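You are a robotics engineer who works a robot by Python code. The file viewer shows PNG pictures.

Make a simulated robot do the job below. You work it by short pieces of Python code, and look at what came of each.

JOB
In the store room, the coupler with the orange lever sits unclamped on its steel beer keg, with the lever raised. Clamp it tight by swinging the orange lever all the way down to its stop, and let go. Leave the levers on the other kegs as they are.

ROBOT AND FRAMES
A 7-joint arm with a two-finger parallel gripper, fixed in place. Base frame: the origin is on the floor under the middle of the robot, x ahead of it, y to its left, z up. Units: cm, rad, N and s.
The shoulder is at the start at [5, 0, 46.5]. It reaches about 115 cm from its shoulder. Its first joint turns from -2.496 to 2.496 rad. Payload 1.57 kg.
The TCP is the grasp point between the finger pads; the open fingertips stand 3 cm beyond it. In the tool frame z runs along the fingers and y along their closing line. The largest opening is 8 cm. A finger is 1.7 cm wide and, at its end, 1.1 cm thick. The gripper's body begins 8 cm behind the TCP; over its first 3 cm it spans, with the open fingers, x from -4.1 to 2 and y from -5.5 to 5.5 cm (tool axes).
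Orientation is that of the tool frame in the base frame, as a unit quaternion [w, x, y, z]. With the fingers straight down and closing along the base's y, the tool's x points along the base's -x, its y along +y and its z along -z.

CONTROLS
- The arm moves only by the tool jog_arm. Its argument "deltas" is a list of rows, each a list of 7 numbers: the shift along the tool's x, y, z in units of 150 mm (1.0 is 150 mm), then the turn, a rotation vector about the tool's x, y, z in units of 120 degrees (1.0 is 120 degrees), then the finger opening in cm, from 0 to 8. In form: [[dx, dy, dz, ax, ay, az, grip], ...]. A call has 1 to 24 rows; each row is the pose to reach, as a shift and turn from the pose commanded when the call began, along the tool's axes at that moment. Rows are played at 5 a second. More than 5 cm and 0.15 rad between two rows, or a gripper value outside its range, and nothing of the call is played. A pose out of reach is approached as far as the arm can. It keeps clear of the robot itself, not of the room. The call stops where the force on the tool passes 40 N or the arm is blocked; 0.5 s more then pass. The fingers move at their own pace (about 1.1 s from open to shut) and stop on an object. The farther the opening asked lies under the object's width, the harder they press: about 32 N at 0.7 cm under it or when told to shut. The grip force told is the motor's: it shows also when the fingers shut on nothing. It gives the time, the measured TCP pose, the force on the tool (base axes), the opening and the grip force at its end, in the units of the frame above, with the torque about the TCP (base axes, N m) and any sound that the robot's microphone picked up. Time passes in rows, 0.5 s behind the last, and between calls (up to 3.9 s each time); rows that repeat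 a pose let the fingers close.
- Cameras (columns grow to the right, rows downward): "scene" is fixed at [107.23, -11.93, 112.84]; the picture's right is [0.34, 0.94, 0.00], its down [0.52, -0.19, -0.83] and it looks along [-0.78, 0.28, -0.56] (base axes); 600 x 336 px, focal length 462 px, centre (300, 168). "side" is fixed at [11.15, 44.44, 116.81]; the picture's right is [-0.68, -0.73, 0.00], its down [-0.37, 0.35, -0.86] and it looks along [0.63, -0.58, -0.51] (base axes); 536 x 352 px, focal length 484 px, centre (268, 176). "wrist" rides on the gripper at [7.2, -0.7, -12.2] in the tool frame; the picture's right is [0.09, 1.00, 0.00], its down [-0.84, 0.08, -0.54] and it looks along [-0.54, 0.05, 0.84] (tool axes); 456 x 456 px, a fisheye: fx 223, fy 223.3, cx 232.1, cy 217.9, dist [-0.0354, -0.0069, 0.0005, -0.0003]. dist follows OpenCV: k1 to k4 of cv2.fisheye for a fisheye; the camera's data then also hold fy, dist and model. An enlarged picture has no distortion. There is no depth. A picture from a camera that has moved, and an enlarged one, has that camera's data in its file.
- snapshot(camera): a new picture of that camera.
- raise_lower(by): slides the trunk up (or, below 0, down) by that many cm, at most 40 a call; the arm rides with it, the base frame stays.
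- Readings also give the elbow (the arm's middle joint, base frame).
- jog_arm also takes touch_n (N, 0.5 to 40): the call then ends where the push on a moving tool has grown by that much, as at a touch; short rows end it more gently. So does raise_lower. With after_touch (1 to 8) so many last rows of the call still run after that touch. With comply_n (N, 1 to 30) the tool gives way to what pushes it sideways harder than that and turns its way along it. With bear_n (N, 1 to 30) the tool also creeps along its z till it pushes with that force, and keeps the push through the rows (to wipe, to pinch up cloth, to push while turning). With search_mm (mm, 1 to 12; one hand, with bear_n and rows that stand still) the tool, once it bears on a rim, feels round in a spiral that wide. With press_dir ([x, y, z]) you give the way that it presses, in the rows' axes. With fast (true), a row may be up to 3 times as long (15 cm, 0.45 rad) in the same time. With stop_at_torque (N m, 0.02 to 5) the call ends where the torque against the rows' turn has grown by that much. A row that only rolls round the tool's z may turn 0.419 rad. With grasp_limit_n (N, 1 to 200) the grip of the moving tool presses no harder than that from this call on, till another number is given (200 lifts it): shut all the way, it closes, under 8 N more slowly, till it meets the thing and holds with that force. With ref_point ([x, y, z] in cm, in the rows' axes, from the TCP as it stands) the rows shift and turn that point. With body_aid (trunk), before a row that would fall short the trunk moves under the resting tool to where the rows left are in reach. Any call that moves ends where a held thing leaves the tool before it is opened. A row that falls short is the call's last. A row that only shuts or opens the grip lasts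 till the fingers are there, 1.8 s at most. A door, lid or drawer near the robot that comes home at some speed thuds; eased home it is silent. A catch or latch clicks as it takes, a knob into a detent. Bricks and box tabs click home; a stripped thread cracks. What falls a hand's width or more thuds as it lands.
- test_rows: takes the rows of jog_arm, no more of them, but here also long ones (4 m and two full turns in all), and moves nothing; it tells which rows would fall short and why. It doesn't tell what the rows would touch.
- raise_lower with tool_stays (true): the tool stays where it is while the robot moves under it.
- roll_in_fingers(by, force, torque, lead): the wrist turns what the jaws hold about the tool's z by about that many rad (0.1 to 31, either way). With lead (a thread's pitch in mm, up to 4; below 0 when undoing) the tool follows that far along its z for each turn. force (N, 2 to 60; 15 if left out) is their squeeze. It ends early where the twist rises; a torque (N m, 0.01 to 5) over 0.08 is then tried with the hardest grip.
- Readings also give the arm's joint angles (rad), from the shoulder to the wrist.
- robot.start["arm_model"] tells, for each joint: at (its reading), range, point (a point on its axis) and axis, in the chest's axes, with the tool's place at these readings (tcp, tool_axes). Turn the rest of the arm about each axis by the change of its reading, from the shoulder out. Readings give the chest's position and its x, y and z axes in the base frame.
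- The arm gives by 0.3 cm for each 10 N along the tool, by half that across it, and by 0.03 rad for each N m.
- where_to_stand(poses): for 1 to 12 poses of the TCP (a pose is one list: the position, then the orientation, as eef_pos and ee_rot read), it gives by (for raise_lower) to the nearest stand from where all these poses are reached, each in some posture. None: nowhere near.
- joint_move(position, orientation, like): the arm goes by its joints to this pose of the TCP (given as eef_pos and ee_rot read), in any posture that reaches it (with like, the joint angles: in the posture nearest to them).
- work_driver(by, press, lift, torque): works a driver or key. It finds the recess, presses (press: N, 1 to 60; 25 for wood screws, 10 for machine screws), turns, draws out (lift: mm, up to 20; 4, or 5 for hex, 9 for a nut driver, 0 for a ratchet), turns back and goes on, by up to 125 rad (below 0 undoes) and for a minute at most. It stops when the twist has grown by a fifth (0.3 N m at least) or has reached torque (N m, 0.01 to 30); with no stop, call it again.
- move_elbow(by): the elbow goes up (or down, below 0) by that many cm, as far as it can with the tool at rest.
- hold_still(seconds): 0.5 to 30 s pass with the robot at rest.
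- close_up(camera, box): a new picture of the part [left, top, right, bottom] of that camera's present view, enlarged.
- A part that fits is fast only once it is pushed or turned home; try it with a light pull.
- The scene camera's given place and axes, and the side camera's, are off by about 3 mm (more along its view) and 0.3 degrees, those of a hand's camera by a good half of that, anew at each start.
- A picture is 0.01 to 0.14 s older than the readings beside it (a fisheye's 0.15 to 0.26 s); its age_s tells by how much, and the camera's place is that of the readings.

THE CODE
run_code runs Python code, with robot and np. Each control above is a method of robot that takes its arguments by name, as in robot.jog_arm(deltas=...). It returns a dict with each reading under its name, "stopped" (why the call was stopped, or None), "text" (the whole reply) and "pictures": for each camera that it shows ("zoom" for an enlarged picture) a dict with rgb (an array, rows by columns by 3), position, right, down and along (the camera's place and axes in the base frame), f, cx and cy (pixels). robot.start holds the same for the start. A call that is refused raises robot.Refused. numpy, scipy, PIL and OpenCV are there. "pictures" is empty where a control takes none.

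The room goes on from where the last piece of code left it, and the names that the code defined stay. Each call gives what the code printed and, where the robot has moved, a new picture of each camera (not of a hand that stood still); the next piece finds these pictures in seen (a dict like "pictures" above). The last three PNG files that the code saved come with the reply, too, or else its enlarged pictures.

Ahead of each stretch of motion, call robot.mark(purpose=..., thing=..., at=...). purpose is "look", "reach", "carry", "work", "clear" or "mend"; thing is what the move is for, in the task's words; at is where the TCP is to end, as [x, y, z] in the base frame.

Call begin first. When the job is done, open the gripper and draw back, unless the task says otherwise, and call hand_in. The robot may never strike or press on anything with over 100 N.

Request:
begin()

```text
The code runs in /workdir/runs/start0.
t: 0.0
eef_pos: [41.47, -3.44, 85.41]
ee_rot: [0.0, 0.0, 1.0, 0.0]
ft_force: [0.7, -1.1, -1.0]
wrist_torque: [0.0, -0.03, -0.02]
gripper_width: 8.0
finger_force: 0.1
joint angles: [0.29, 0.01, -0.086, 0.272, 0.188, 0.672, -0.202]
elbow: [18.19, 1.43, 108.47]
trunk travel left (down, up): [-18.5, 2.5]
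chest position: [0.04, -0.03, 54.99]
chest axes: [[1.0, 0.0, -0.0006], [0.0, 1.0, -0.0009], [0.0006, 0.0009, 1.0]]
at 0 s; pictures: scene, wrist, side
```

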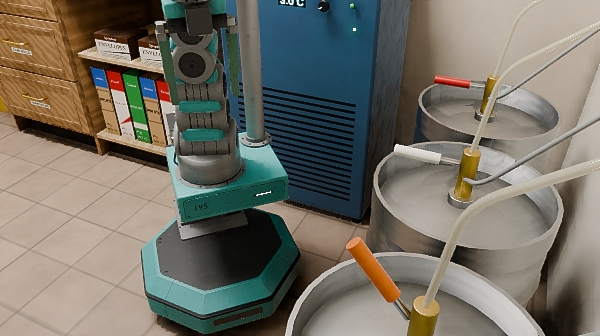

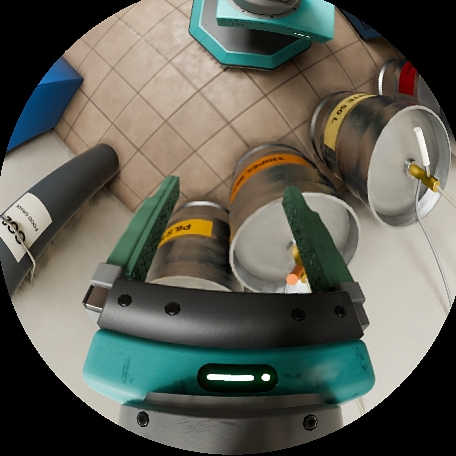

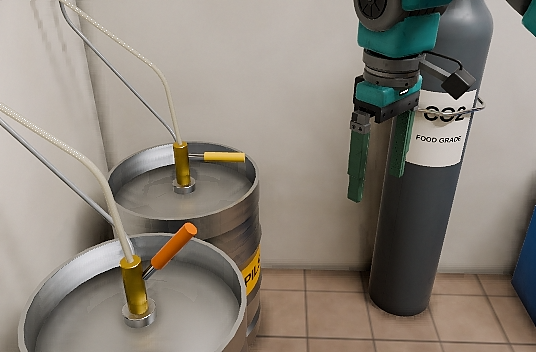

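```python
import json
print(robot.start.keys())
print(robot.start['arm_model'])
from PIL import Image
r1=robot.close_up(camera='scene',box=[330,220,470,336])
r2=robot.close_up(camera='side',box=[100,210,220,340])
r3=robot.close_up(camera='side',box=[160,125,260,205])
for i,r in enumerate([r1,r2,r3]):
    p=r['pictures']['zoom']
    print({k:v for k,v in p.items() if k!='rgb'},p['rgb'].shape)
    Image.fromarray(p['rgb']).save(f'z{i}.png')
for c,p in robot.start['pictures'].items():
    print(c,{k:v for k,v in p.items() if k!='rgb'})
```

```text
dict_keys(['stopped', 'text', 't', 'eef_pos', 'ee_rot', 'ft_force', 'wrist_torque', 'gripper_width', 'finger_force', 'joint angles', 'elbow', 'trunk travel left (down, up)', 'chest position', 'chest axes', 'pictures', 'arm_model'])
{'at': [0.29007, 0.01047, -0.08482, 0.27157, 0.18815, 0.6723, -0.20263], 'range': [[-2.46091, 2.46091], [-0.41888, 0.64577], [-0.62832, 0.62832], [-0.29671, 0.64577], [-2.86234, 2.86234], [-0.68068, 0.68068], [-3.00197, 3.00197]], 'point': [[4.97, -0.04, -8.47], [5.17, -0.13, 14.42], [5.77, 0.31, 28.78], [18.15, 1.04, 53.31], [24.51, -0.27, 56.41], [41.35, -3.73, 51.9], [41.35, -3.72, 45.9]], 'axis': [[0.0006, 0.0009, -1.0], [0.8582, 2.8746, 0.0032], [1.9155, -0.5718, -0.0621], [1.1079, 3.7844, -0.6714], [0.8835, -0.1821, 0.4317], [0.6042, 2.9385, 0.0029], [0.0004, 0.0009, -1.0]], 'slides': [False, False, False, False, False, False, False], 'tcp': [41.36, -3.71, 30.4], 'tool_axes': [[-1.0, 0.0002, -0.0004], [0.0002, 1.0, 0.0009], [0.0004, 0.0009, -1.0]]}
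{'position': array([107.23, -11.93, 112.84]), 'right': array([0.3386, 0.9409, 0.    ]), 'down': array([ 0.5235, -0.1884, -0.8309]), 'along': array([-0.7818,  0.2814, -0.5564]), 'f': 1337.0, 'cx': 10.3, 'cy': -150.6, 'age_s': 0.027} (336, 600, 3)
{'position': array([ 11.15,  44.44, 116.81]), 'right': array([-0.6783, -0.7348,  0.    ]), 'down': array([-0.3746,  0.3458, -0.8603]), 'along': array([ 0.6321, -0.5836, -0.5098]), 'f': 1309.3, 'cx': 560.4, 'cy': -92.1, 'age_s': 0.02} (352, 536, 3)
{'position': array([ 11.15,  44.44, 116.81]), 'right': array([-0.6783, -0.7348,  0.    ]), 'down': array([-0.3746,  0.3458, -0.8603]), 'along': array([ 0.6321, -0.5836, -0.5098]), 'f': 2127.6, 'cx': 523.2, 'cy': 224.4, 'age_s': 0.02} (352, 536, 3)
scene {'position': array([107.23, -11.93, 112.84]), 'right': array([0.3386, 0.9409, 0.    ]), 'down': array([ 0.5235, -0.1884, -0.8309]), 'along': array([-0.7818,  0.2814, -0.5564]), 'f': 461.6, 'cx': 300.0, 'cy': 168.0, 'age_s': 0.027}
wrist {'position': array([34.47, -4.04, 97.37]), 'right': array([-0.0906,  0.9959, -0.0017]), 'down': array([0.8374, 0.0771, 0.5411]), 'along': array([ 0.5391,  0.0476, -0.8409]), 'f': 223.0, 'cx': 232.1, 'cy': 217.9, 'fy': 223.3, 'dist': array([-0.0354, -0.0069,  0.0005, -0.0003]), 'model': 'fisheye', 'age_s': 0.215}
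side {'position': array([ 11.15,  44.44, 116.81]), 'right': array([-0.6783, -0.7348,  0.    ]), 'down': array([-0.3746,  0.3458, -0.8603]), 'along': array([ 0.6321, -0.5836, -0.5098]), 'f': 483.6, 'cx': 268.0, 'cy': 176.0, 'age_s': 0.02}
at 0 s; pictures: z0.png, z1.png, z2.png
```

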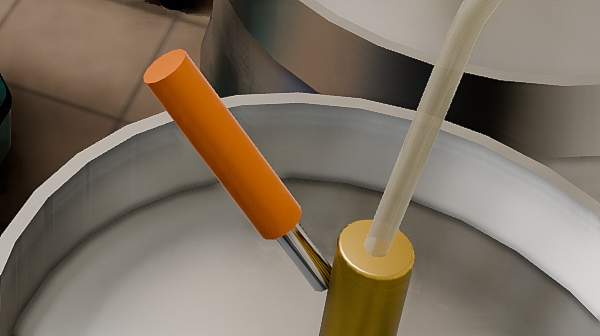

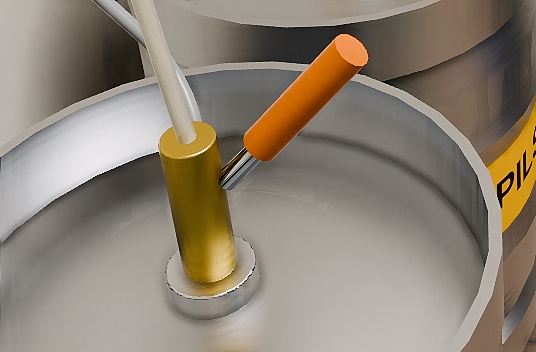

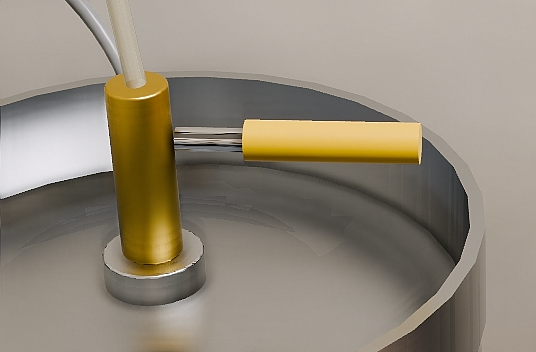

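```python
Z0,Z1,Z2=[r['pictures']['zoom'] for r in (r1,r2,r3)]
S=robot.start['pictures']
def ray(p,u,v):
    if p.get('model')=='fisheye':
        import cv2
        K=np.array([[p['f'],0,p['cx']],[0,p['fy'],p['cy']],[0,0,1.]])
        x,y=cv2.fisheye.undistortPoints(np.array([[[u,v]]],float),K,np.array(p['dist'],float))[0,0]
    else:
        x=(u-p['cx'])/p['f'];y=(v-p['cy'])/p['f']
    d=np.array(p['along'])+x*np.array(p['right'])+y*np.array(p['down'])
    return np.array(p['position'],float),d/np.linalg.norm(d)
def tri(*obs):
    A=np.zeros((3,3));b=np.zeros(3);rs=[ray(*o) for o in obs]
    for o,d in rs:
        M=np.eye(3)-np.outer(d,d);A+=M;b+=M@o
    X=np.linalg.solve(A,b)
    return X,[round(float(np.linalg.norm(np.cross(X-o,d))),2) for o,d in rs]
def proj(p,X):
    d=np.array(X,float)-p['position'];x,y,z=d@p['right'],d@p['down'],d@p['along']
    if p.get('model')=='fisheye':
        r=np.hypot(x,y);th=np.arctan2(r,z);k=p['dist']
        td=th*(1+k[0]*th**2+k[1]*th**4+k[2]*th**6+k[3]*th**8)
        return np.array([p['cx']+p['f']*td*x/r,p['cy']+p['fy']*td*y/r])
    return np.array([p['cx']+p['f']*x/z,p['cy']+p['f']*y/z])
def onz(p,u,v,z):
    o,d=ray(p,u,v);return o+d*(z-o[2])/d[2]
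np.set_printoptions(precision=3,suppress=True)
tip=tri((Z0,166,66),(Z1,351,50));print('tip',tip)
top=tri((Z0,376,248),(Z1,188,139.5));print('top',top)
base=tri((Z0,281,223),(Z1,259,146));print('orange base',base)
ent=tri((Z0,326,279),(Z1,222,181));print('entry',ent)
d=tip[0]-base[0];print(np.linalg.norm(d),d/np.linalg.norm(d),np.degrees(np.arcsin(d[2]/np.linalg.norm(d))),np.degrees(np.arctan2(d[1],d[0])))
d=tip[0]-top[0];print(np.degrees(np.arctan2(d[1],d[0])),np.hypot(d[0],d[1]))
print(proj(S['wrist'],tip[0]),proj(S['wrist'],top[0]))
a=robot.close_up(camera='scene',box=[380,125,500,215])
b=robot.close_up(camera='wrist',box=[235,200,355,320])
c=robot.close_up(camera='wrist',box=[370,110,456,215])
Z3,Z4,Z5=[r['pictures']['zoom'] for r in (a,b,c)]
for i,p in enumerate([Z3,Z4,Z5]):
    Image.fromarray(p['rgb']).save(f'z{i+3}.png');print({k:v for k,v in p.items() if k!='rgb'})
```

```text
tip (array([66.022, 10.75 , 69.491]), [0.08, 0.08])
top (array([73.688, 18.529, 62.204]), [0.07, 0.07])
orange base (array([70.566, 15.315, 61.779]), [0.11, 0.11])
entry (array([72.331, 17.271, 58.878]), [0.18, 0.18])
10.048073656716365 [-0.452 -0.454  0.768] 50.132428341514874 -134.86792596636124
-134.57920140582326 10.921753506837451
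[292.894 281.631] [307.886 280.076]
{'position': array([107.23, -11.93, 112.84]), 'right': array([0.339, 0.941, 0.   ]), 'down': array([ 0.523, -0.188, -0.831]), 'along': array([-0.782,  0.281, -0.556]), 'f': 1723.2, 'cx': -222.7, 'cy': 160.5, 'age_s': 0.027}
{'position': array([34.47, -4.04, 97.37]), 'right': array([-0.091,  0.996, -0.002]), 'down': array([0.837, 0.077, 0.541]), 'along': array([ 0.539,  0.048, -0.841]), 'f': 672.7, 'cx': -8.9, 'cy': 65.7, 'age_s': 0.215}
{'position': array([34.47, -4.04, 97.37]), 'right': array([-0.091,  0.996, -0.002]), 'down': array([0.837, 0.077, 0.541]), 'along': array([ 0.539,  0.048, -0.841]), 'f': 214.2, 'cx': -3.4, 'cy': 459.1, 'age_s': 0.215}
at 0 s; pictures: z3.png, z4.png, z5.png
```

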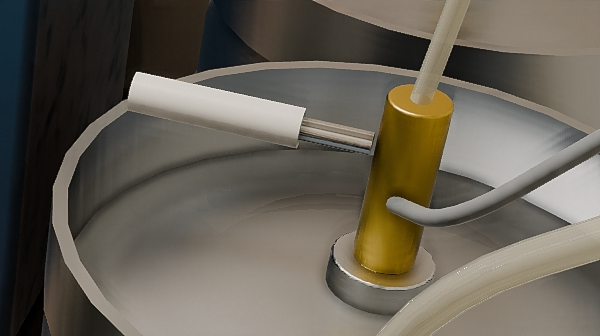

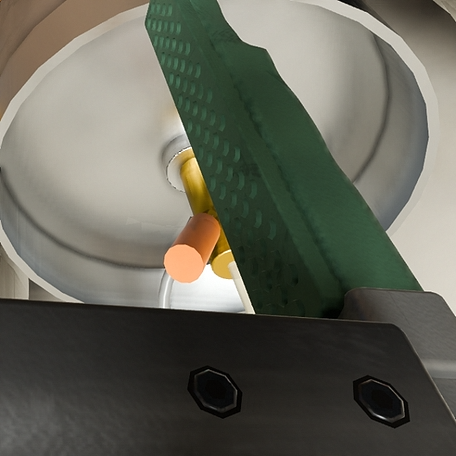

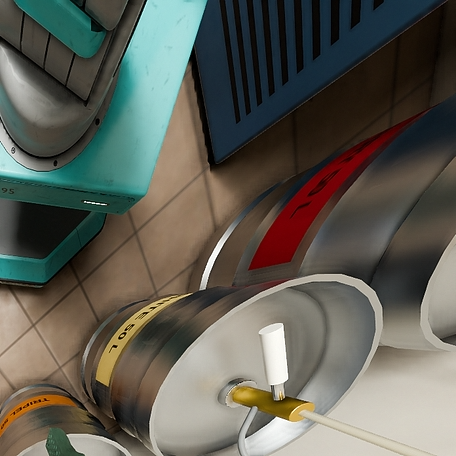

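```python
from scipy.optimize import least_squares
print('tip3',tri((Z0,166,66),(Z1,351,50),(Z4,184,263)))
wt=tri((Z3,132,92),(Z5,271,329));wb=tri((Z3,301,128),(Z5,277,381));wtop=tri((Z3,420,100),(Z5,304,412));we=tri((Z3,374,143),(Z5,278,398))
print(wt,wb,wtop,we,sep='\n')
d=wt[0]-wb[0];print(np.linalg.norm(d),np.degrees(np.arcsin(d[2]/np.linalg.norm(d))))
# rim
obs=[(Z0,u,v) for u,v in [(10,238),(48,188),(100,148),(165,118),(230,101),(300,98),(370,106),(460,133),(530,172),(590,228)]]+[(Z1,u,v) for u,v in [(30,136),(100,92),(230,66),(290,67),(380,87),(440,121),(480,170),(495,225),(488,290),(465,340)]]+[(S['side'],u,v) for u,v in [(21,340),(26,310),(50,278)]]
def res(q):
    return [np.hypot(*(onz(p,u,v,q[2])[:2]-q[:2]))-q[3] for p,u,v in obs]
f=least_squares(res,[73.7,18.5,57,19]);print(f.x,np.round(f.fun,2))
# radii
for p,X,w in [(Z1,top[0],58),(Z0,top[0],77),(Z1,tip[0],39),(Z0,tip[0],50)]:
    print(w/p['f']*((X-p['position'])@p['along']))
a=robot.close_up(camera='side',box=[115,215,205,300]);b=robot.close_up(camera='scene',box=[340,230,450,336])
Z6,Z7=a['pictures']['zoom'],b['pictures']['zoom']
for i,p in enumerate([Z6,Z7]):
    Image.fromarray(p['rgb']).resize((p['rgb'].shape[1]*2,p['rgb'].shape[0]*2),Image.LANCZOS).save(f'z{i+6}.png')
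```

```text
tip3 (array([65.921, 10.733, 69.346]), [0.06, 0.22, 0.22])
(array([31.663, 37.839, 58.897]), [0.02, 0.02])
(array([38.716, 44.831, 59.008]), [0.05, 0.05])
(array([42.673, 49.258, 62.292]), [0.05, 0.05])
(array([41.472, 47.763, 58.878]), [0.2, 0.2])
9.932046201889436 -0.6366992940697924
[73.835 18.344 53.171 19.158] [-0.04  0.05  0.04  0.07  0.27  0.25  0.25  0.15 -0.27 -1.19 -0.15  0.76
  0.12 -0.12 -0.25 -0.22 -0.2  -0.17  0.04  0.21  0.34  0.23 -0.18]
3.654175994127352
3.6264341411722483
2.337361312842941
2.3454658034437657
at 0 s; pictures: z6.png, z7.png
```

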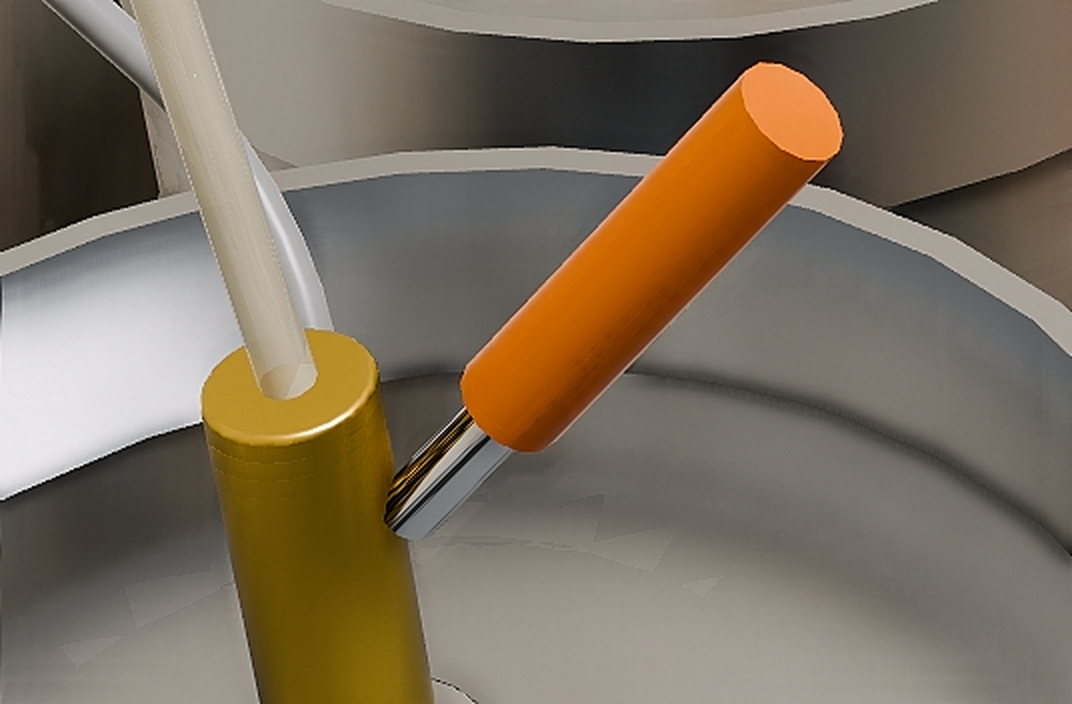

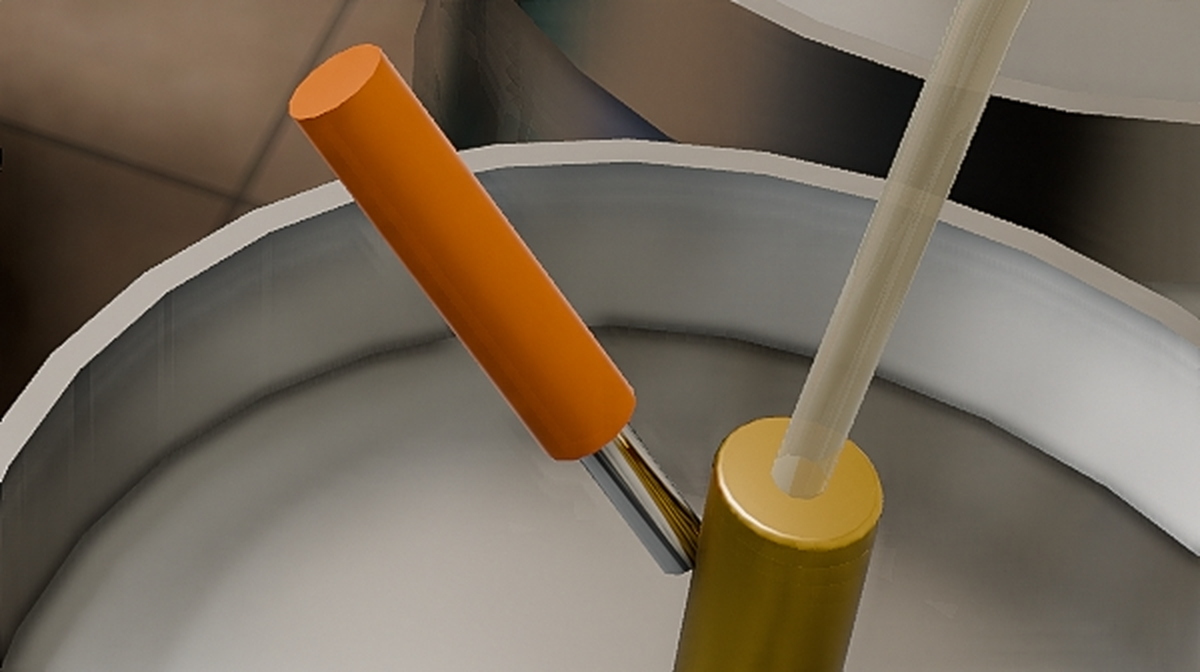

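```python
from scipy.spatial.transform import Rotation as R, Slerp
def poly(pts,n=40):
    pts=np.array(pts,float);return np.vstack([np.linspace(pts[i],pts[i+1],n) for i in range(len(pts)-1)])
sc=poly([(428,303),(445,258),(459,223),(470,207),(500,194),(550,181),(600,171)])
for uv in [(130,260),(118,225),(106,188),(95,168),(75,152),(40,131),(5,110)]:
    best=min((tri((S['side'],*uv),(S['scene'],*q)) for q in sc),key=lambda t:t[1][0]);print(uv,best)
u=np.array([-0.705,-0.709,0]);u/=np.linalg.norm(u);ez=np.array([0,0,1.])
H=np.array([72.25,17.09,58.78])
def a_(th,u_=None):
    u_=u if u_ is None else u_
    return np.cos(np.radians(th))*u_+np.sin(np.radians(th))*ez
def Rtool(phi):
    z=-a_(phi);x=a_(phi-90);return R.from_matrix(np.column_stack([x,np.cross(z,x),z]))
def q2R(q): return R.from_quat([q[1],q[2],q[3],q[0]])
def R2q(r): q=r.as_quat();return [q[3],q[0],q[1],q[2]]
def rows(p0,R0,poses):
    return [list(R0.inv().apply(p-p0)/15)+list((R0.inv()*r).as_rotvec()/np.radians(120))+[g] for p,r,g in poses]
p0=np.array(robot.start['eef_pos']);R0=q2R(robot.start['ee_rot'])
rg=11.3
for off in (35,40):
    G=H+rg*a_(50)
    P=[(G+8*a_(50+off),Rtool(50+off),6),(G,Rtool(50+off),6)]+[(H+rg*a_(t),Rtool(t+off),0) for t in range(45,-6,-5)]+[(H+rg*a_(0)+12*a_(off),Rtool(off),6)]
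    print(off,robot.test_rows(deltas=rows(p0,R0,P))['text'])
```

```text
(130, 260) (array([73.647, 18.657, 62.645]), [0.01, 0.01])
(118, 225) (array([73.778, 19.495, 70.348]), [0.01, 0.01])
(106, 188) (array([74.353, 19.983, 77.315]), [0.0, 0.0])
(95, 168) (array([75.517, 20.602, 80.61 ]), [0.01, 0.01])
(75, 152) (array([77.449, 22.294, 83.186]), [0.02, 0.02])
(40, 131) (array([80.798, 25.441, 86.489]), [0.02, 0.02])
(5, 110) (array([83.265, 27.767, 89.022]), [1.12, 1.12])
35 every row is in reach
40 would fall short: row 1 (row 1: joint 6 at its end (1 is at the shoulder); short by 5.6 cm and 0.14 rad; another posture of the arm reaches the last pose; with body_aid the robot looks for a place from which the rows are in reach)
at 0 s; pictures: scene, wrist, side
```

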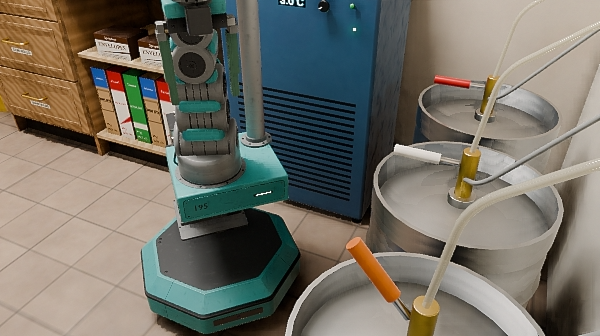

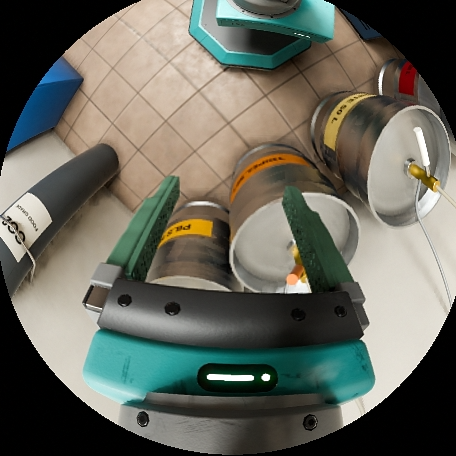

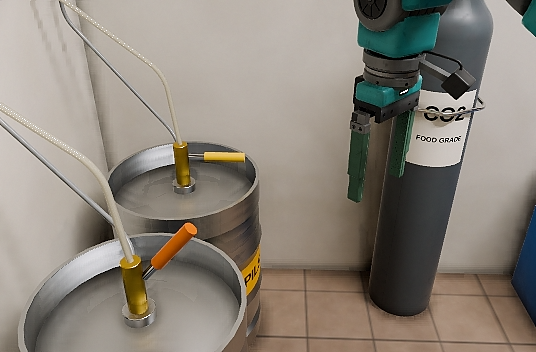

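```python
off=30
G=H+rg*a_(50);Rg=Rtool(50+off);pre=G+8.5*a_(50+off)
def ease(s): return s*s*(3-2*s)
n=15
ctrl=pre+7*a_(50+off)+3*u
sl=Slerp([0,1],R.concatenate([R0,Rg]))
P=[]
for i in range(1,n+1):
    s=ease(i/n)
    P.append(((1-s)**2*p0+2*s*(1-s)*ctrl+s*s*pre,sl(s),6.0))
rw=rows(p0,R0,P)
t=robot.test_rows(deltas=rw+rows(p0,R0,[(G,Rg,6)]+[(H+rg*a_(t),Rtool(t+off),0) for t in (40,30,20,10,0,-4)]+[(H+rg*a_(0)+12*a_(50),Rtool(off),6)]))['text'];print(t)
if t.startswith('every'):
    robot.mark(purpose='reach',thing='orange lever',at=[float(x) for x in G])
    r=robot.jog_arm(deltas=rw);print(r['text'])
    pc,Rc=pre,Rg
```

```text
every row is in reach
t: 4.0
eef_pos: [65.91, 10.77, 75.81]
ee_rot: [0.081, -0.38, 0.921, 0.034]
ft_force: [-0.5, 0.9, 0.1]
wrist_torque: [-0.01, 0.01, 0.02]
gripper_width: 6.02
finger_force: 0.1
joint angles: [0.098, 0.209, -0.115, 0.134, 0.312, 0.604, -0.635]
elbow: [38.9, 3.85, 98.69]
joints allow a turn about the tool's z of: [3.491, -2.618]
trunk travel left (down, up): [-18.5, 2.5]
chest position: [0.0, 0.03, 55.02]
chest axes: [[1.0, 0.0, -0.0021], [0.0, 1.0, -0.0012], [0.0021, 0.0012, 1.0]]
at 4 s; pictures: scene, wrist, side
```

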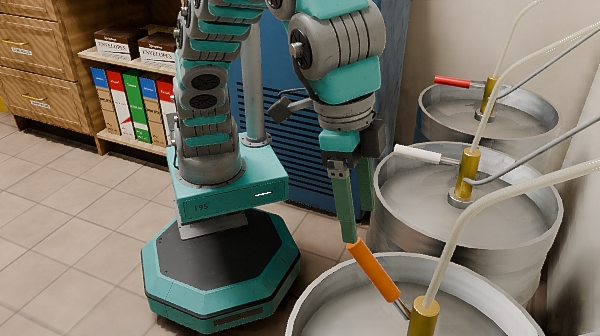

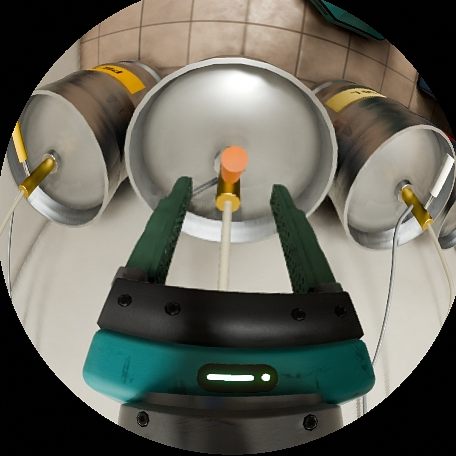

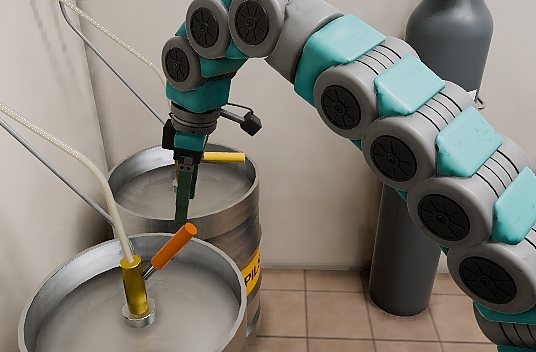

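```python
W=robot.close_up(camera='wrist',box=[170,115,300,245])['pictures']['zoom']
from PIL import ImageDraw
im=Image.fromarray(W['rgb']).resize((912,912),Image.LANCZOS);dr=ImageDraw.Draw(im)
pm=np.array(r['eef_pos']);Rm=q2R(r['ee_rot'])
for X in [H+14*a_(50),top[0],pm+Rm.apply([0,3,3]),pm+Rm.apply([0,-3,3])]:
    q=proj(W,X);print(q);q=q*2;dr.ellipse([q[0]-3,q[1]-3,q[0]+3,q[1]+3],fill='blue')
im.save('w.png')
```

```text
[226.337 185.231]
[203.894 326.356]
[348.285 286.265]
[ 98.981 264.613]
at 4 s; pictures: w.png
```

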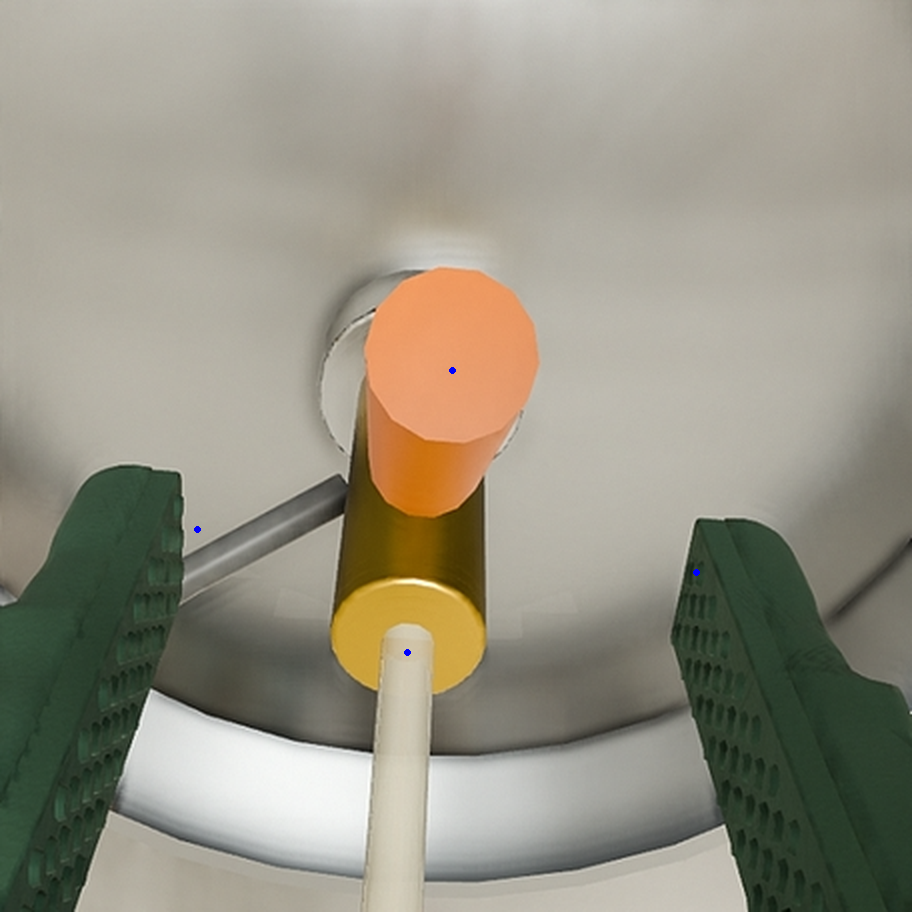

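```python
H=H+0.1*a_(-40)
G=H+rg*a_(50)
n=7
P=[(pc+(G-pc)*ease(i/n),Rg,6.0) for i in range(1,n+1)]+[(G,Rg,0.0)]
r=robot.jog_arm(deltas=rows(pc,Rc,P));print(r['text'])
pc=G
```

```text
t: 6.6
eef_pos: [66.83, 11.76, 67.39]
ee_rot: [0.08, -0.381, 0.921, 0.033]
ft_force: [-1.2, 0.3, 0.5]
wrist_torque: [0.06, -0.1, 0.01]
gripper_width: 2.35
finger_force: 31.8
joint angles: [0.07, 0.204, -0.133, 0.215, 0.326, 0.504, -0.681]
elbow: [39.96, 5.53, 96.36]
joints allow a turn about the tool's z of: [3.665, -2.269]
trunk travel left (down, up): [-18.5, 2.5]
chest position: [0.0, 0.04, 55.02]
chest axes: [[1.0, 0.0001, -0.0021], [-0.0002, 1.0, -0.0015], [0.0021, 0.0015, 1.0]]
at 7 s; pictures: scene, wrist, side
```

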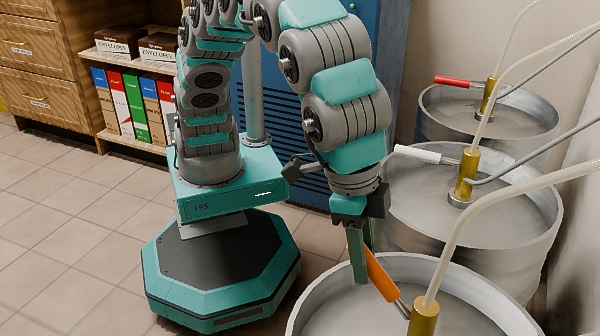

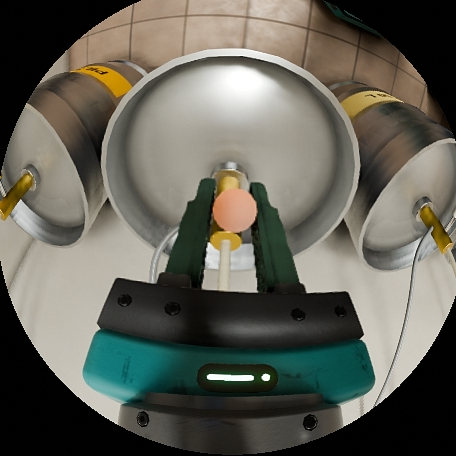

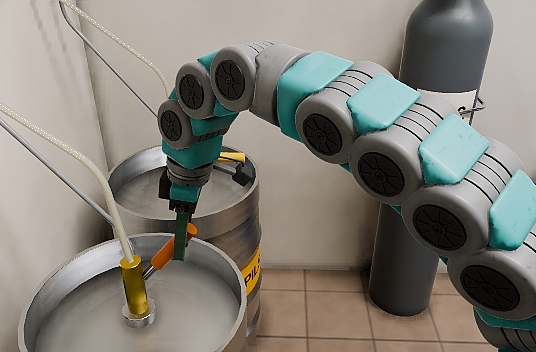

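```python
Wg=robot.close_up(camera='wrist',box=[170,145,300,275])['pictures']['zoom'];Image.fromarray(Wg['rgb']).save('wg.png')
n=22
v=np.minimum(1,np.minimum((np.arange(n)+1)/3,(n-np.arange(n))/5));s=np.cumsum(v)/v.sum()
ths=50-50*s
P=[(H+rg*a_(t),Rtool(t+off),0.0) for t in ths]
robot.mark(purpose='work',thing='orange lever',at=[float(x) for x in P[-1][0]])
r=robot.jog_arm(deltas=rows(pc,Rc,P),touch_n=32);print(r['text'])
def state(r):
    p=np.array(r['eef_pos'])-H;th=np.degrees(np.arctan2(p[2],p@u));F=np.array(r['ft_force'])
    z=q2R(r['ee_rot']).apply([0,0,1])
    print('theta',th,'rad',np.hypot(p[2],p@u),'lat',p@np.cross(ez,u),'phi',np.degrees(np.arcsin(-z[2])),'F rad,tan,lat',F@a_(th),F@a_(th+90),F@np.cross(ez,u))
    return th
state(r)
if r['stopped'] is None: pc,Rc=P[-1][:2]
A=robot.close_up(camera='side',box=[105,225,245,335])['pictures']['zoom'];Image.fromarray(A['rgb']).save('a.png')
W2=robot.close_up(camera='wrist',box=[170,145,300,275])['pictures']['zoom'];Image.fromarray(W2['rgb']).save('w2.png')
```

```text
t: 11.4
eef_pos: [64.08, 8.87, 58.78]
ee_rot: [0.465, -0.332, 0.799, 0.189]
ft_force: [0.8, 2.4, 4.1]
wrist_torque: [0.04, -0.18, 0.15]
gripper_width: 2.35
finger_force: 31.5
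joint angles: [-0.031, 0.112, 0.552, 0.52, 0.178, 0.065, -1.623]
elbow: [30.91, -18.13, 83.66]
joints allow a turn about the tool's z of: [5.411, -1.92]
trunk travel left (down, up): [-18.5, 2.5]
chest position: [-0.05, -0.02, 55.0]
chest axes: [[1.0, 0.0001, -0.0012], [-0.0001, 1.0, -0.0003], [0.0012, 0.0003, 1.0]]
theta 0.3198893469539631 rad 11.51310878095177 lat 0.0025703778733236066 phi 29.76181718926015 F rad,tan,lat -2.243007118058183 4.11258701518761 -1.1249653820676395
at 11 s; pictures: scene, wrist, side, wg.png, a.png, w2.png
```

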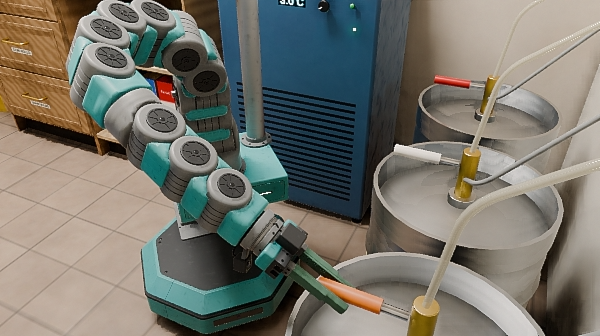

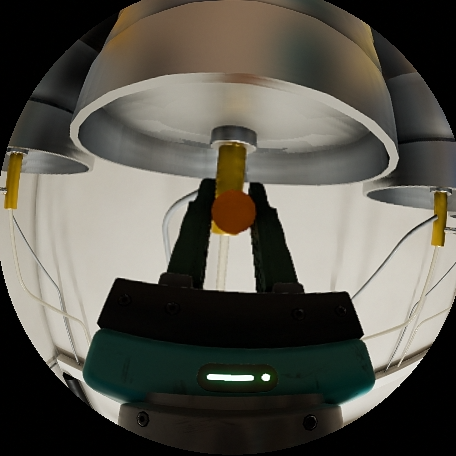

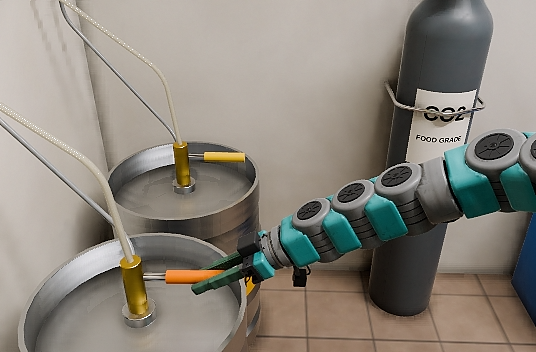

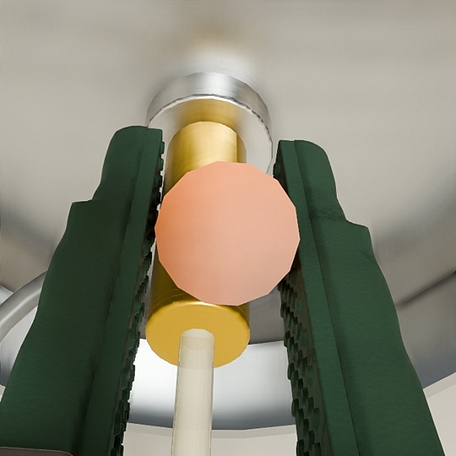

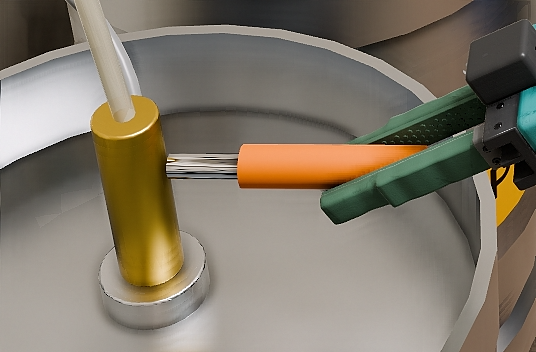

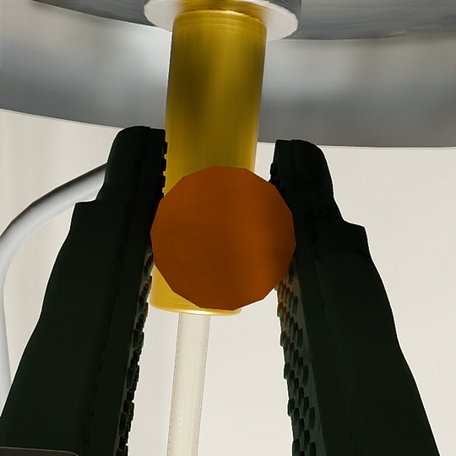

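```python
ths=-0.5*np.arange(1,11)
P=[(H+rg*a_(t),Rtool(t+off),0.0) for t in ths]
robot.mark(purpose='work',thing='orange lever',at=[float(x) for x in H+rg*a_(-2)])
r=robot.jog_arm(deltas=rows(pc,Rc,P),touch_n=12);print(r['text'])
state(r)
if r['stopped'] is None: pc,Rc=P[-1][:2]
A=robot.close_up(camera='side',box=[105,225,245,335])['pictures']['zoom'];Image.fromarray(A['rgb']).save('a.png')
B=robot.close_up(camera='scene',box=[300,250,450,336])['pictures']['zoom'];Image.fromarray(B['rgb']).save('b.png')
W2=robot.close_up(camera='wrist',box=[170,145,300,275])['pictures']['zoom'];Image.fromarray(W2['rgb']).save('w2.png')
```

```text
t: 13.3
eef_pos: [64.04, 8.93, 58.56]
ee_rot: [0.478, -0.328, 0.791, 0.198]
ft_force: [-1.0, 2.1, 5.4]
wrist_torque: [-0.06, -0.22, -0.12]
gripper_width: 2.35
finger_force: 32.1
joint angles: [-0.026, 0.117, 0.595, 0.524, 0.145, 0.059, -1.662]
elbow: [30.77, -19.07, 81.45]
joints allow a turn about the tool's z of: [5.585, -1.571]
trunk travel left (down, up): [-18.5, 2.5]
chest position: [0.03, 0.03, 54.98]
chest axes: [[1.0, -0.0001, -0.0008], [0.0001, 1.0, -0.0003], [0.0008, 0.0003, 1.0]]
stopped in row 7: the force on the tool changed by as much as was asked; the commanded pose now lies on the row's line, as far along as the tool got
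theta -0.7758887421790908 rad 11.499641624023871 lat -0.06810001143756968 phi 27.718877009402714 F rad,tan,lat -0.8570669293955531 5.38888821598989 -2.1898219274867503
at 13 s; pictures: scene, wrist, side, a.png, b.png, w2.png
```

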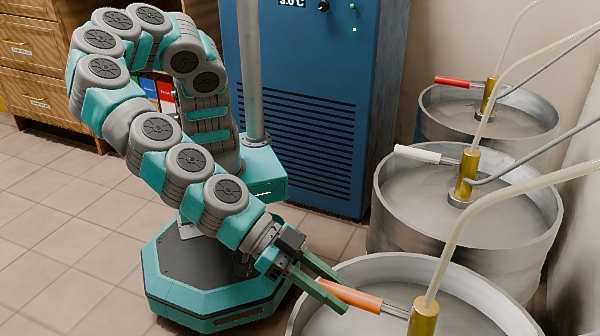

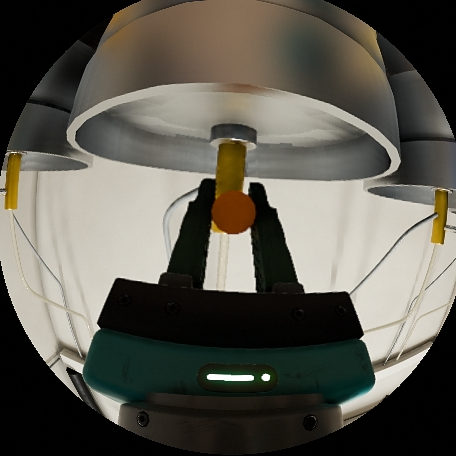

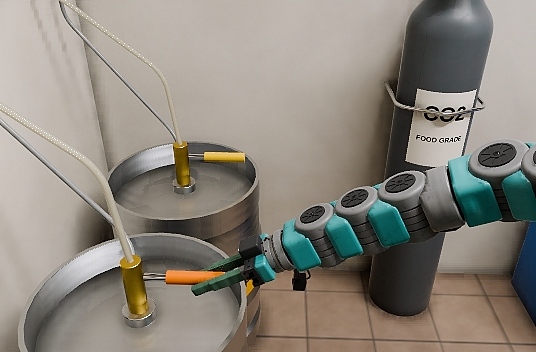

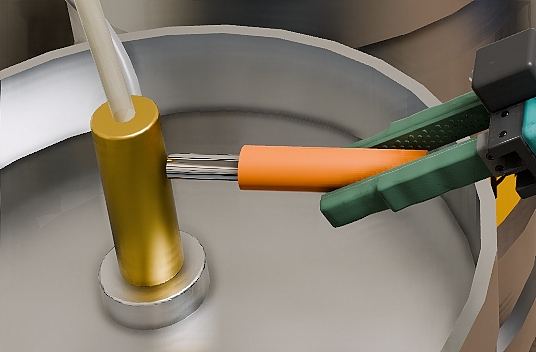

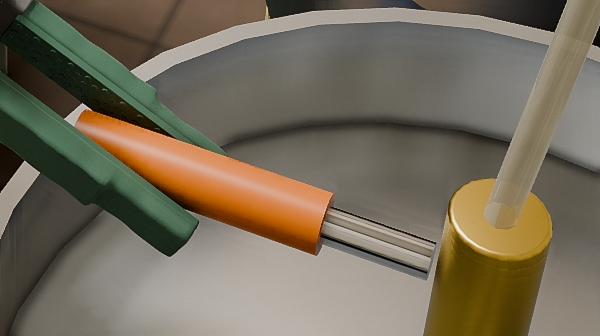

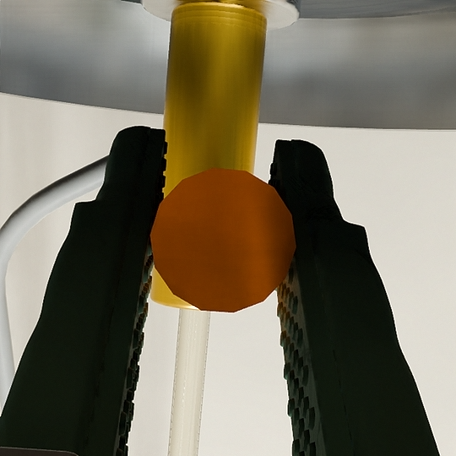

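```python
import cv2
def edges(p,mask,xs):
    out=[]
    for x in xs:
        ys=np.where(mask[:,x])[0]
        out.append((x,ys.min()-.5,ys.max()+.5))
    return np.array(out)
def big(m):
    n,l,st,_=cv2.connectedComponentsWithStats(m.astype(np.uint8));return l==1+np.argmax(st[1:,4])
def orange(p):
    h=cv2.cvtColor(p['rgb'],cv2.COLOR_RGB2HSV);return big((h[...,0]<17)&(h[...,1]>90)&(h[...,2]>90))
def plane(p,e):
    c=np.polyfit(e[:,0],(e[:,1]+e[:,2])/2,1);x0,x1=e[0,0],e[-1,0]
    n=np.cross(ray(p,x0,np.polyval(c,x0))[1],ray(p,x1,np.polyval(c,x1))[1]);return n/np.linalg.norm(n)
def elev(n,u_): return np.degrees(np.arctan(-(n@u_)/n[2]))
nA=plane(A,edges(A,orange(A),range(248,325)));nB=plane(B,edges(B,orange(B),range(222,312)))
print('orange',elev(nA,u),elev(nB,u))
ob=tri((A,242,168),(B,324,223));print(ob,ob[0][2]-top[0][2],'white',wb[0][2]-wtop[0][2])
# yellow and white: single-view, from the known hinge height and length
for nm,p,tp,te in [('yellow',Z2,(137,86),(420,143)),('white',Z3,(420,100),(132,92))]:
    T=onz(p,*tp,top[0][2])
    def res(q):
        uu=np.array([np.cos(q[0]),np.sin(q[0]),0]);return proj(p,T+2*uu-3.42*ez+14*a_(q[1],uu))-te
    for az in (-2.36,):
        f=least_squares(res,[az,0.]);print(nm,T,np.degrees(f.x[0]),f.x[1],f.fun)
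        f=least_squares(lambda q:res([np.radians(-135),q[0]]),[0.]);print('  at -135:',f.x,f.fun)
```

```text
orange 1.0025333773531597 -0.28991675724644717
(array([69.486, 14.308, 58.813]), [0.13, 0.13]) -3.391385230587602 white -3.283754770999721
yellow [104.95  -12.437  62.204] -136.45633209037914 1.3135840001383277 [ 0. -0.]
  at -135: [0.421] [ 0.824 -0.03 ]
white [42.508 49.435 62.204] -135.05533703584504 -0.9959120723037203 [ 0. -0.]
  at -135: [-0.959] [-0.055 -0.006]
at 13 s; pictures: none, as the robot has not moved
```

```python
def subedges(p,xs,yt,yb,w=5):
    im=p['rgb'].astype(float);out=[]
    for x in xs:
        g=np.linalg.norm(np.diff(im[:,x],axis=0),axis=1);e=[]
        for y in (yt(x),yb(x)):
            y=int(round(y));k=y-w+np.argmax(g[y-w:y+w]);ks=np.arange(k-1,k+2);e.append((g[ks]*(ks+.5)).sum()/g[ks].sum())
        out.append((x,*e))
    return np.array(out)
L=lambda a,b:(lambda x:np.interp(x,[a[0],b[0]],[a[1],b[1]]))
u45=np.array([-1,-1,0])/2**.5
for nm,p,xs,t,b in [('yellow',Z2,range(255,410),L((245,119),(420,123)),L((245,161),(420,164))),
  ('white',Z3,range(145,290),L((136,72),(305,108)),L((129,110),(297,148))),
  ('orange side',A,range(250,322),L((243,145),(425,151)),L((243,189),(330,191))),
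  ('orange scene',B,range(215,312),L((222,154),(333,193)),L((200,214),(316,254)))]:
    e=subedges(p,xs,t,b);print(nm,elev(plane(p,e),u45),np.std(e[:,2]-e[:,1]))
```

```text
yellow 0.07806785283108308 0.3551897175974771
white -0.4318127991817431 0.7603349071784737
orange side -0.09228019026740449 0.27078763158439695
orange scene -0.5139450444836461 0.5010565888034171
at 13 s; pictures: none, as the robot has not moved
```

```python
pc=np.array(r['eef_pos']);Rc=q2R(r['ee_rot'])
end=pc+15*a_(45)
n=10
P=[(pc,Rc,6.0)]+[(pc+(end-pc)*ease(i/n),Rc,6.0) for i in range(1,n+1)]
rw=rows(pc,Rc,P);rw[0]=[0,0,0,0,0,0,6.0]
t=robot.test_rows(deltas=rw)['text'];print(t)
if t.startswith('every'):
    robot.mark(purpose='clear',thing='orange lever',at=[float(x) for x in end])
    r=robot.jog_arm(deltas=rw);print(r['text'])
    A=robot.close_up(camera='side',box=[105,225,245,335])['pictures']['zoom'];Image.fromarray(A['rgb']).save('a.png')
    B=robot.close_up(camera='scene',box=[300,250,450,336])['pictures']['zoom'];Image.fromarray(B['rgb']).save('b.png')
    for nm,p,xs,t,b in [('orange side',A,range(250,322),L((243,145),(425,151)),L((243,189),(330,191))),('orange scene',B,range(215,312),L((222,154),(333,193)),L((200,214),(316,254)))]:
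        e=subedges(p,xs,t,b);print(nm,elev(plane(p,e),u45))
```

```text
every row is in reach
t: 17.7
eef_pos: [56.67, 1.16, 68.87]
ee_rot: [0.482, -0.327, 0.788, 0.198]
ft_force: [0.1, 0.6, -1.0]
wrist_torque: [-0.01, -0.02, 0.02]
gripper_width: 5.97
finger_force: 0.0
joint angles: [0.283, 0.035, 0.476, 0.543, 0.262, 0.162, -1.597]
elbow: [19.86, -21.64, 90.51]
joints allow a turn about the tool's z of: [5.236, -1.92]
trunk travel left (down, up): [-18.5, 2.5]
chest position: [0.12, -0.08, 55.1]
chest axes: [[1.0, 0.0, -0.0008], [0.0, 1.0, 0.0], [0.0008, 0.0, 1.0]]
orange side -0.0061615387787138385
orange scene -0.5186713928876735
at 18 s; pictures: scene, wrist, side, a.png, b.png
```

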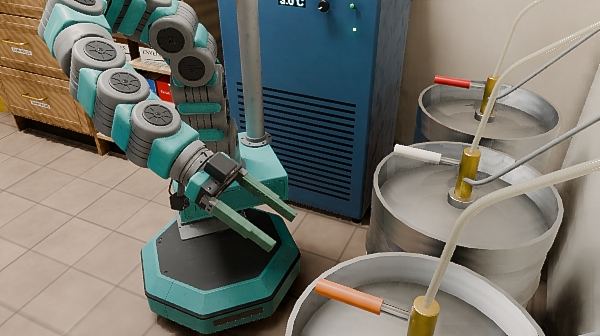

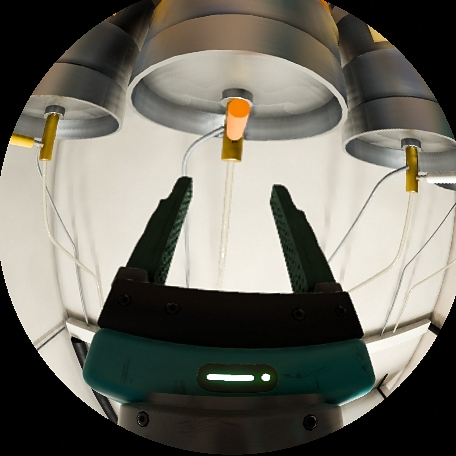

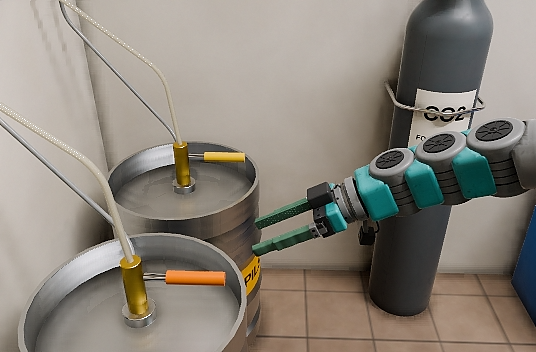

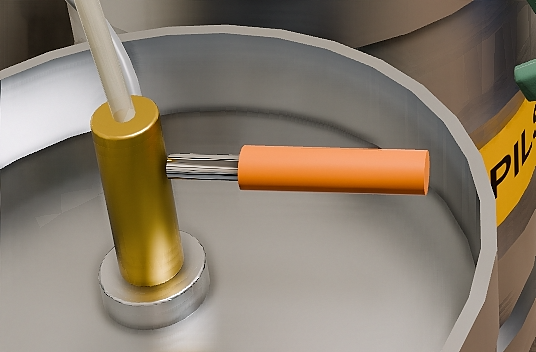

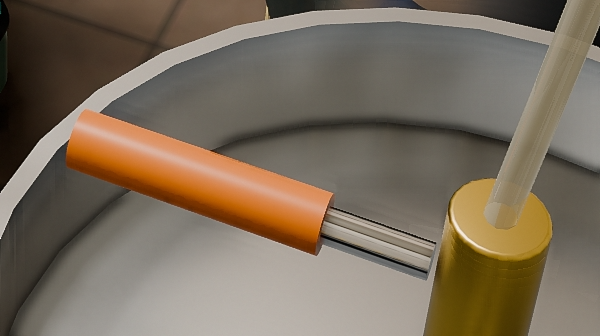

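Request:
hand_in()

```text
Handed in.
```

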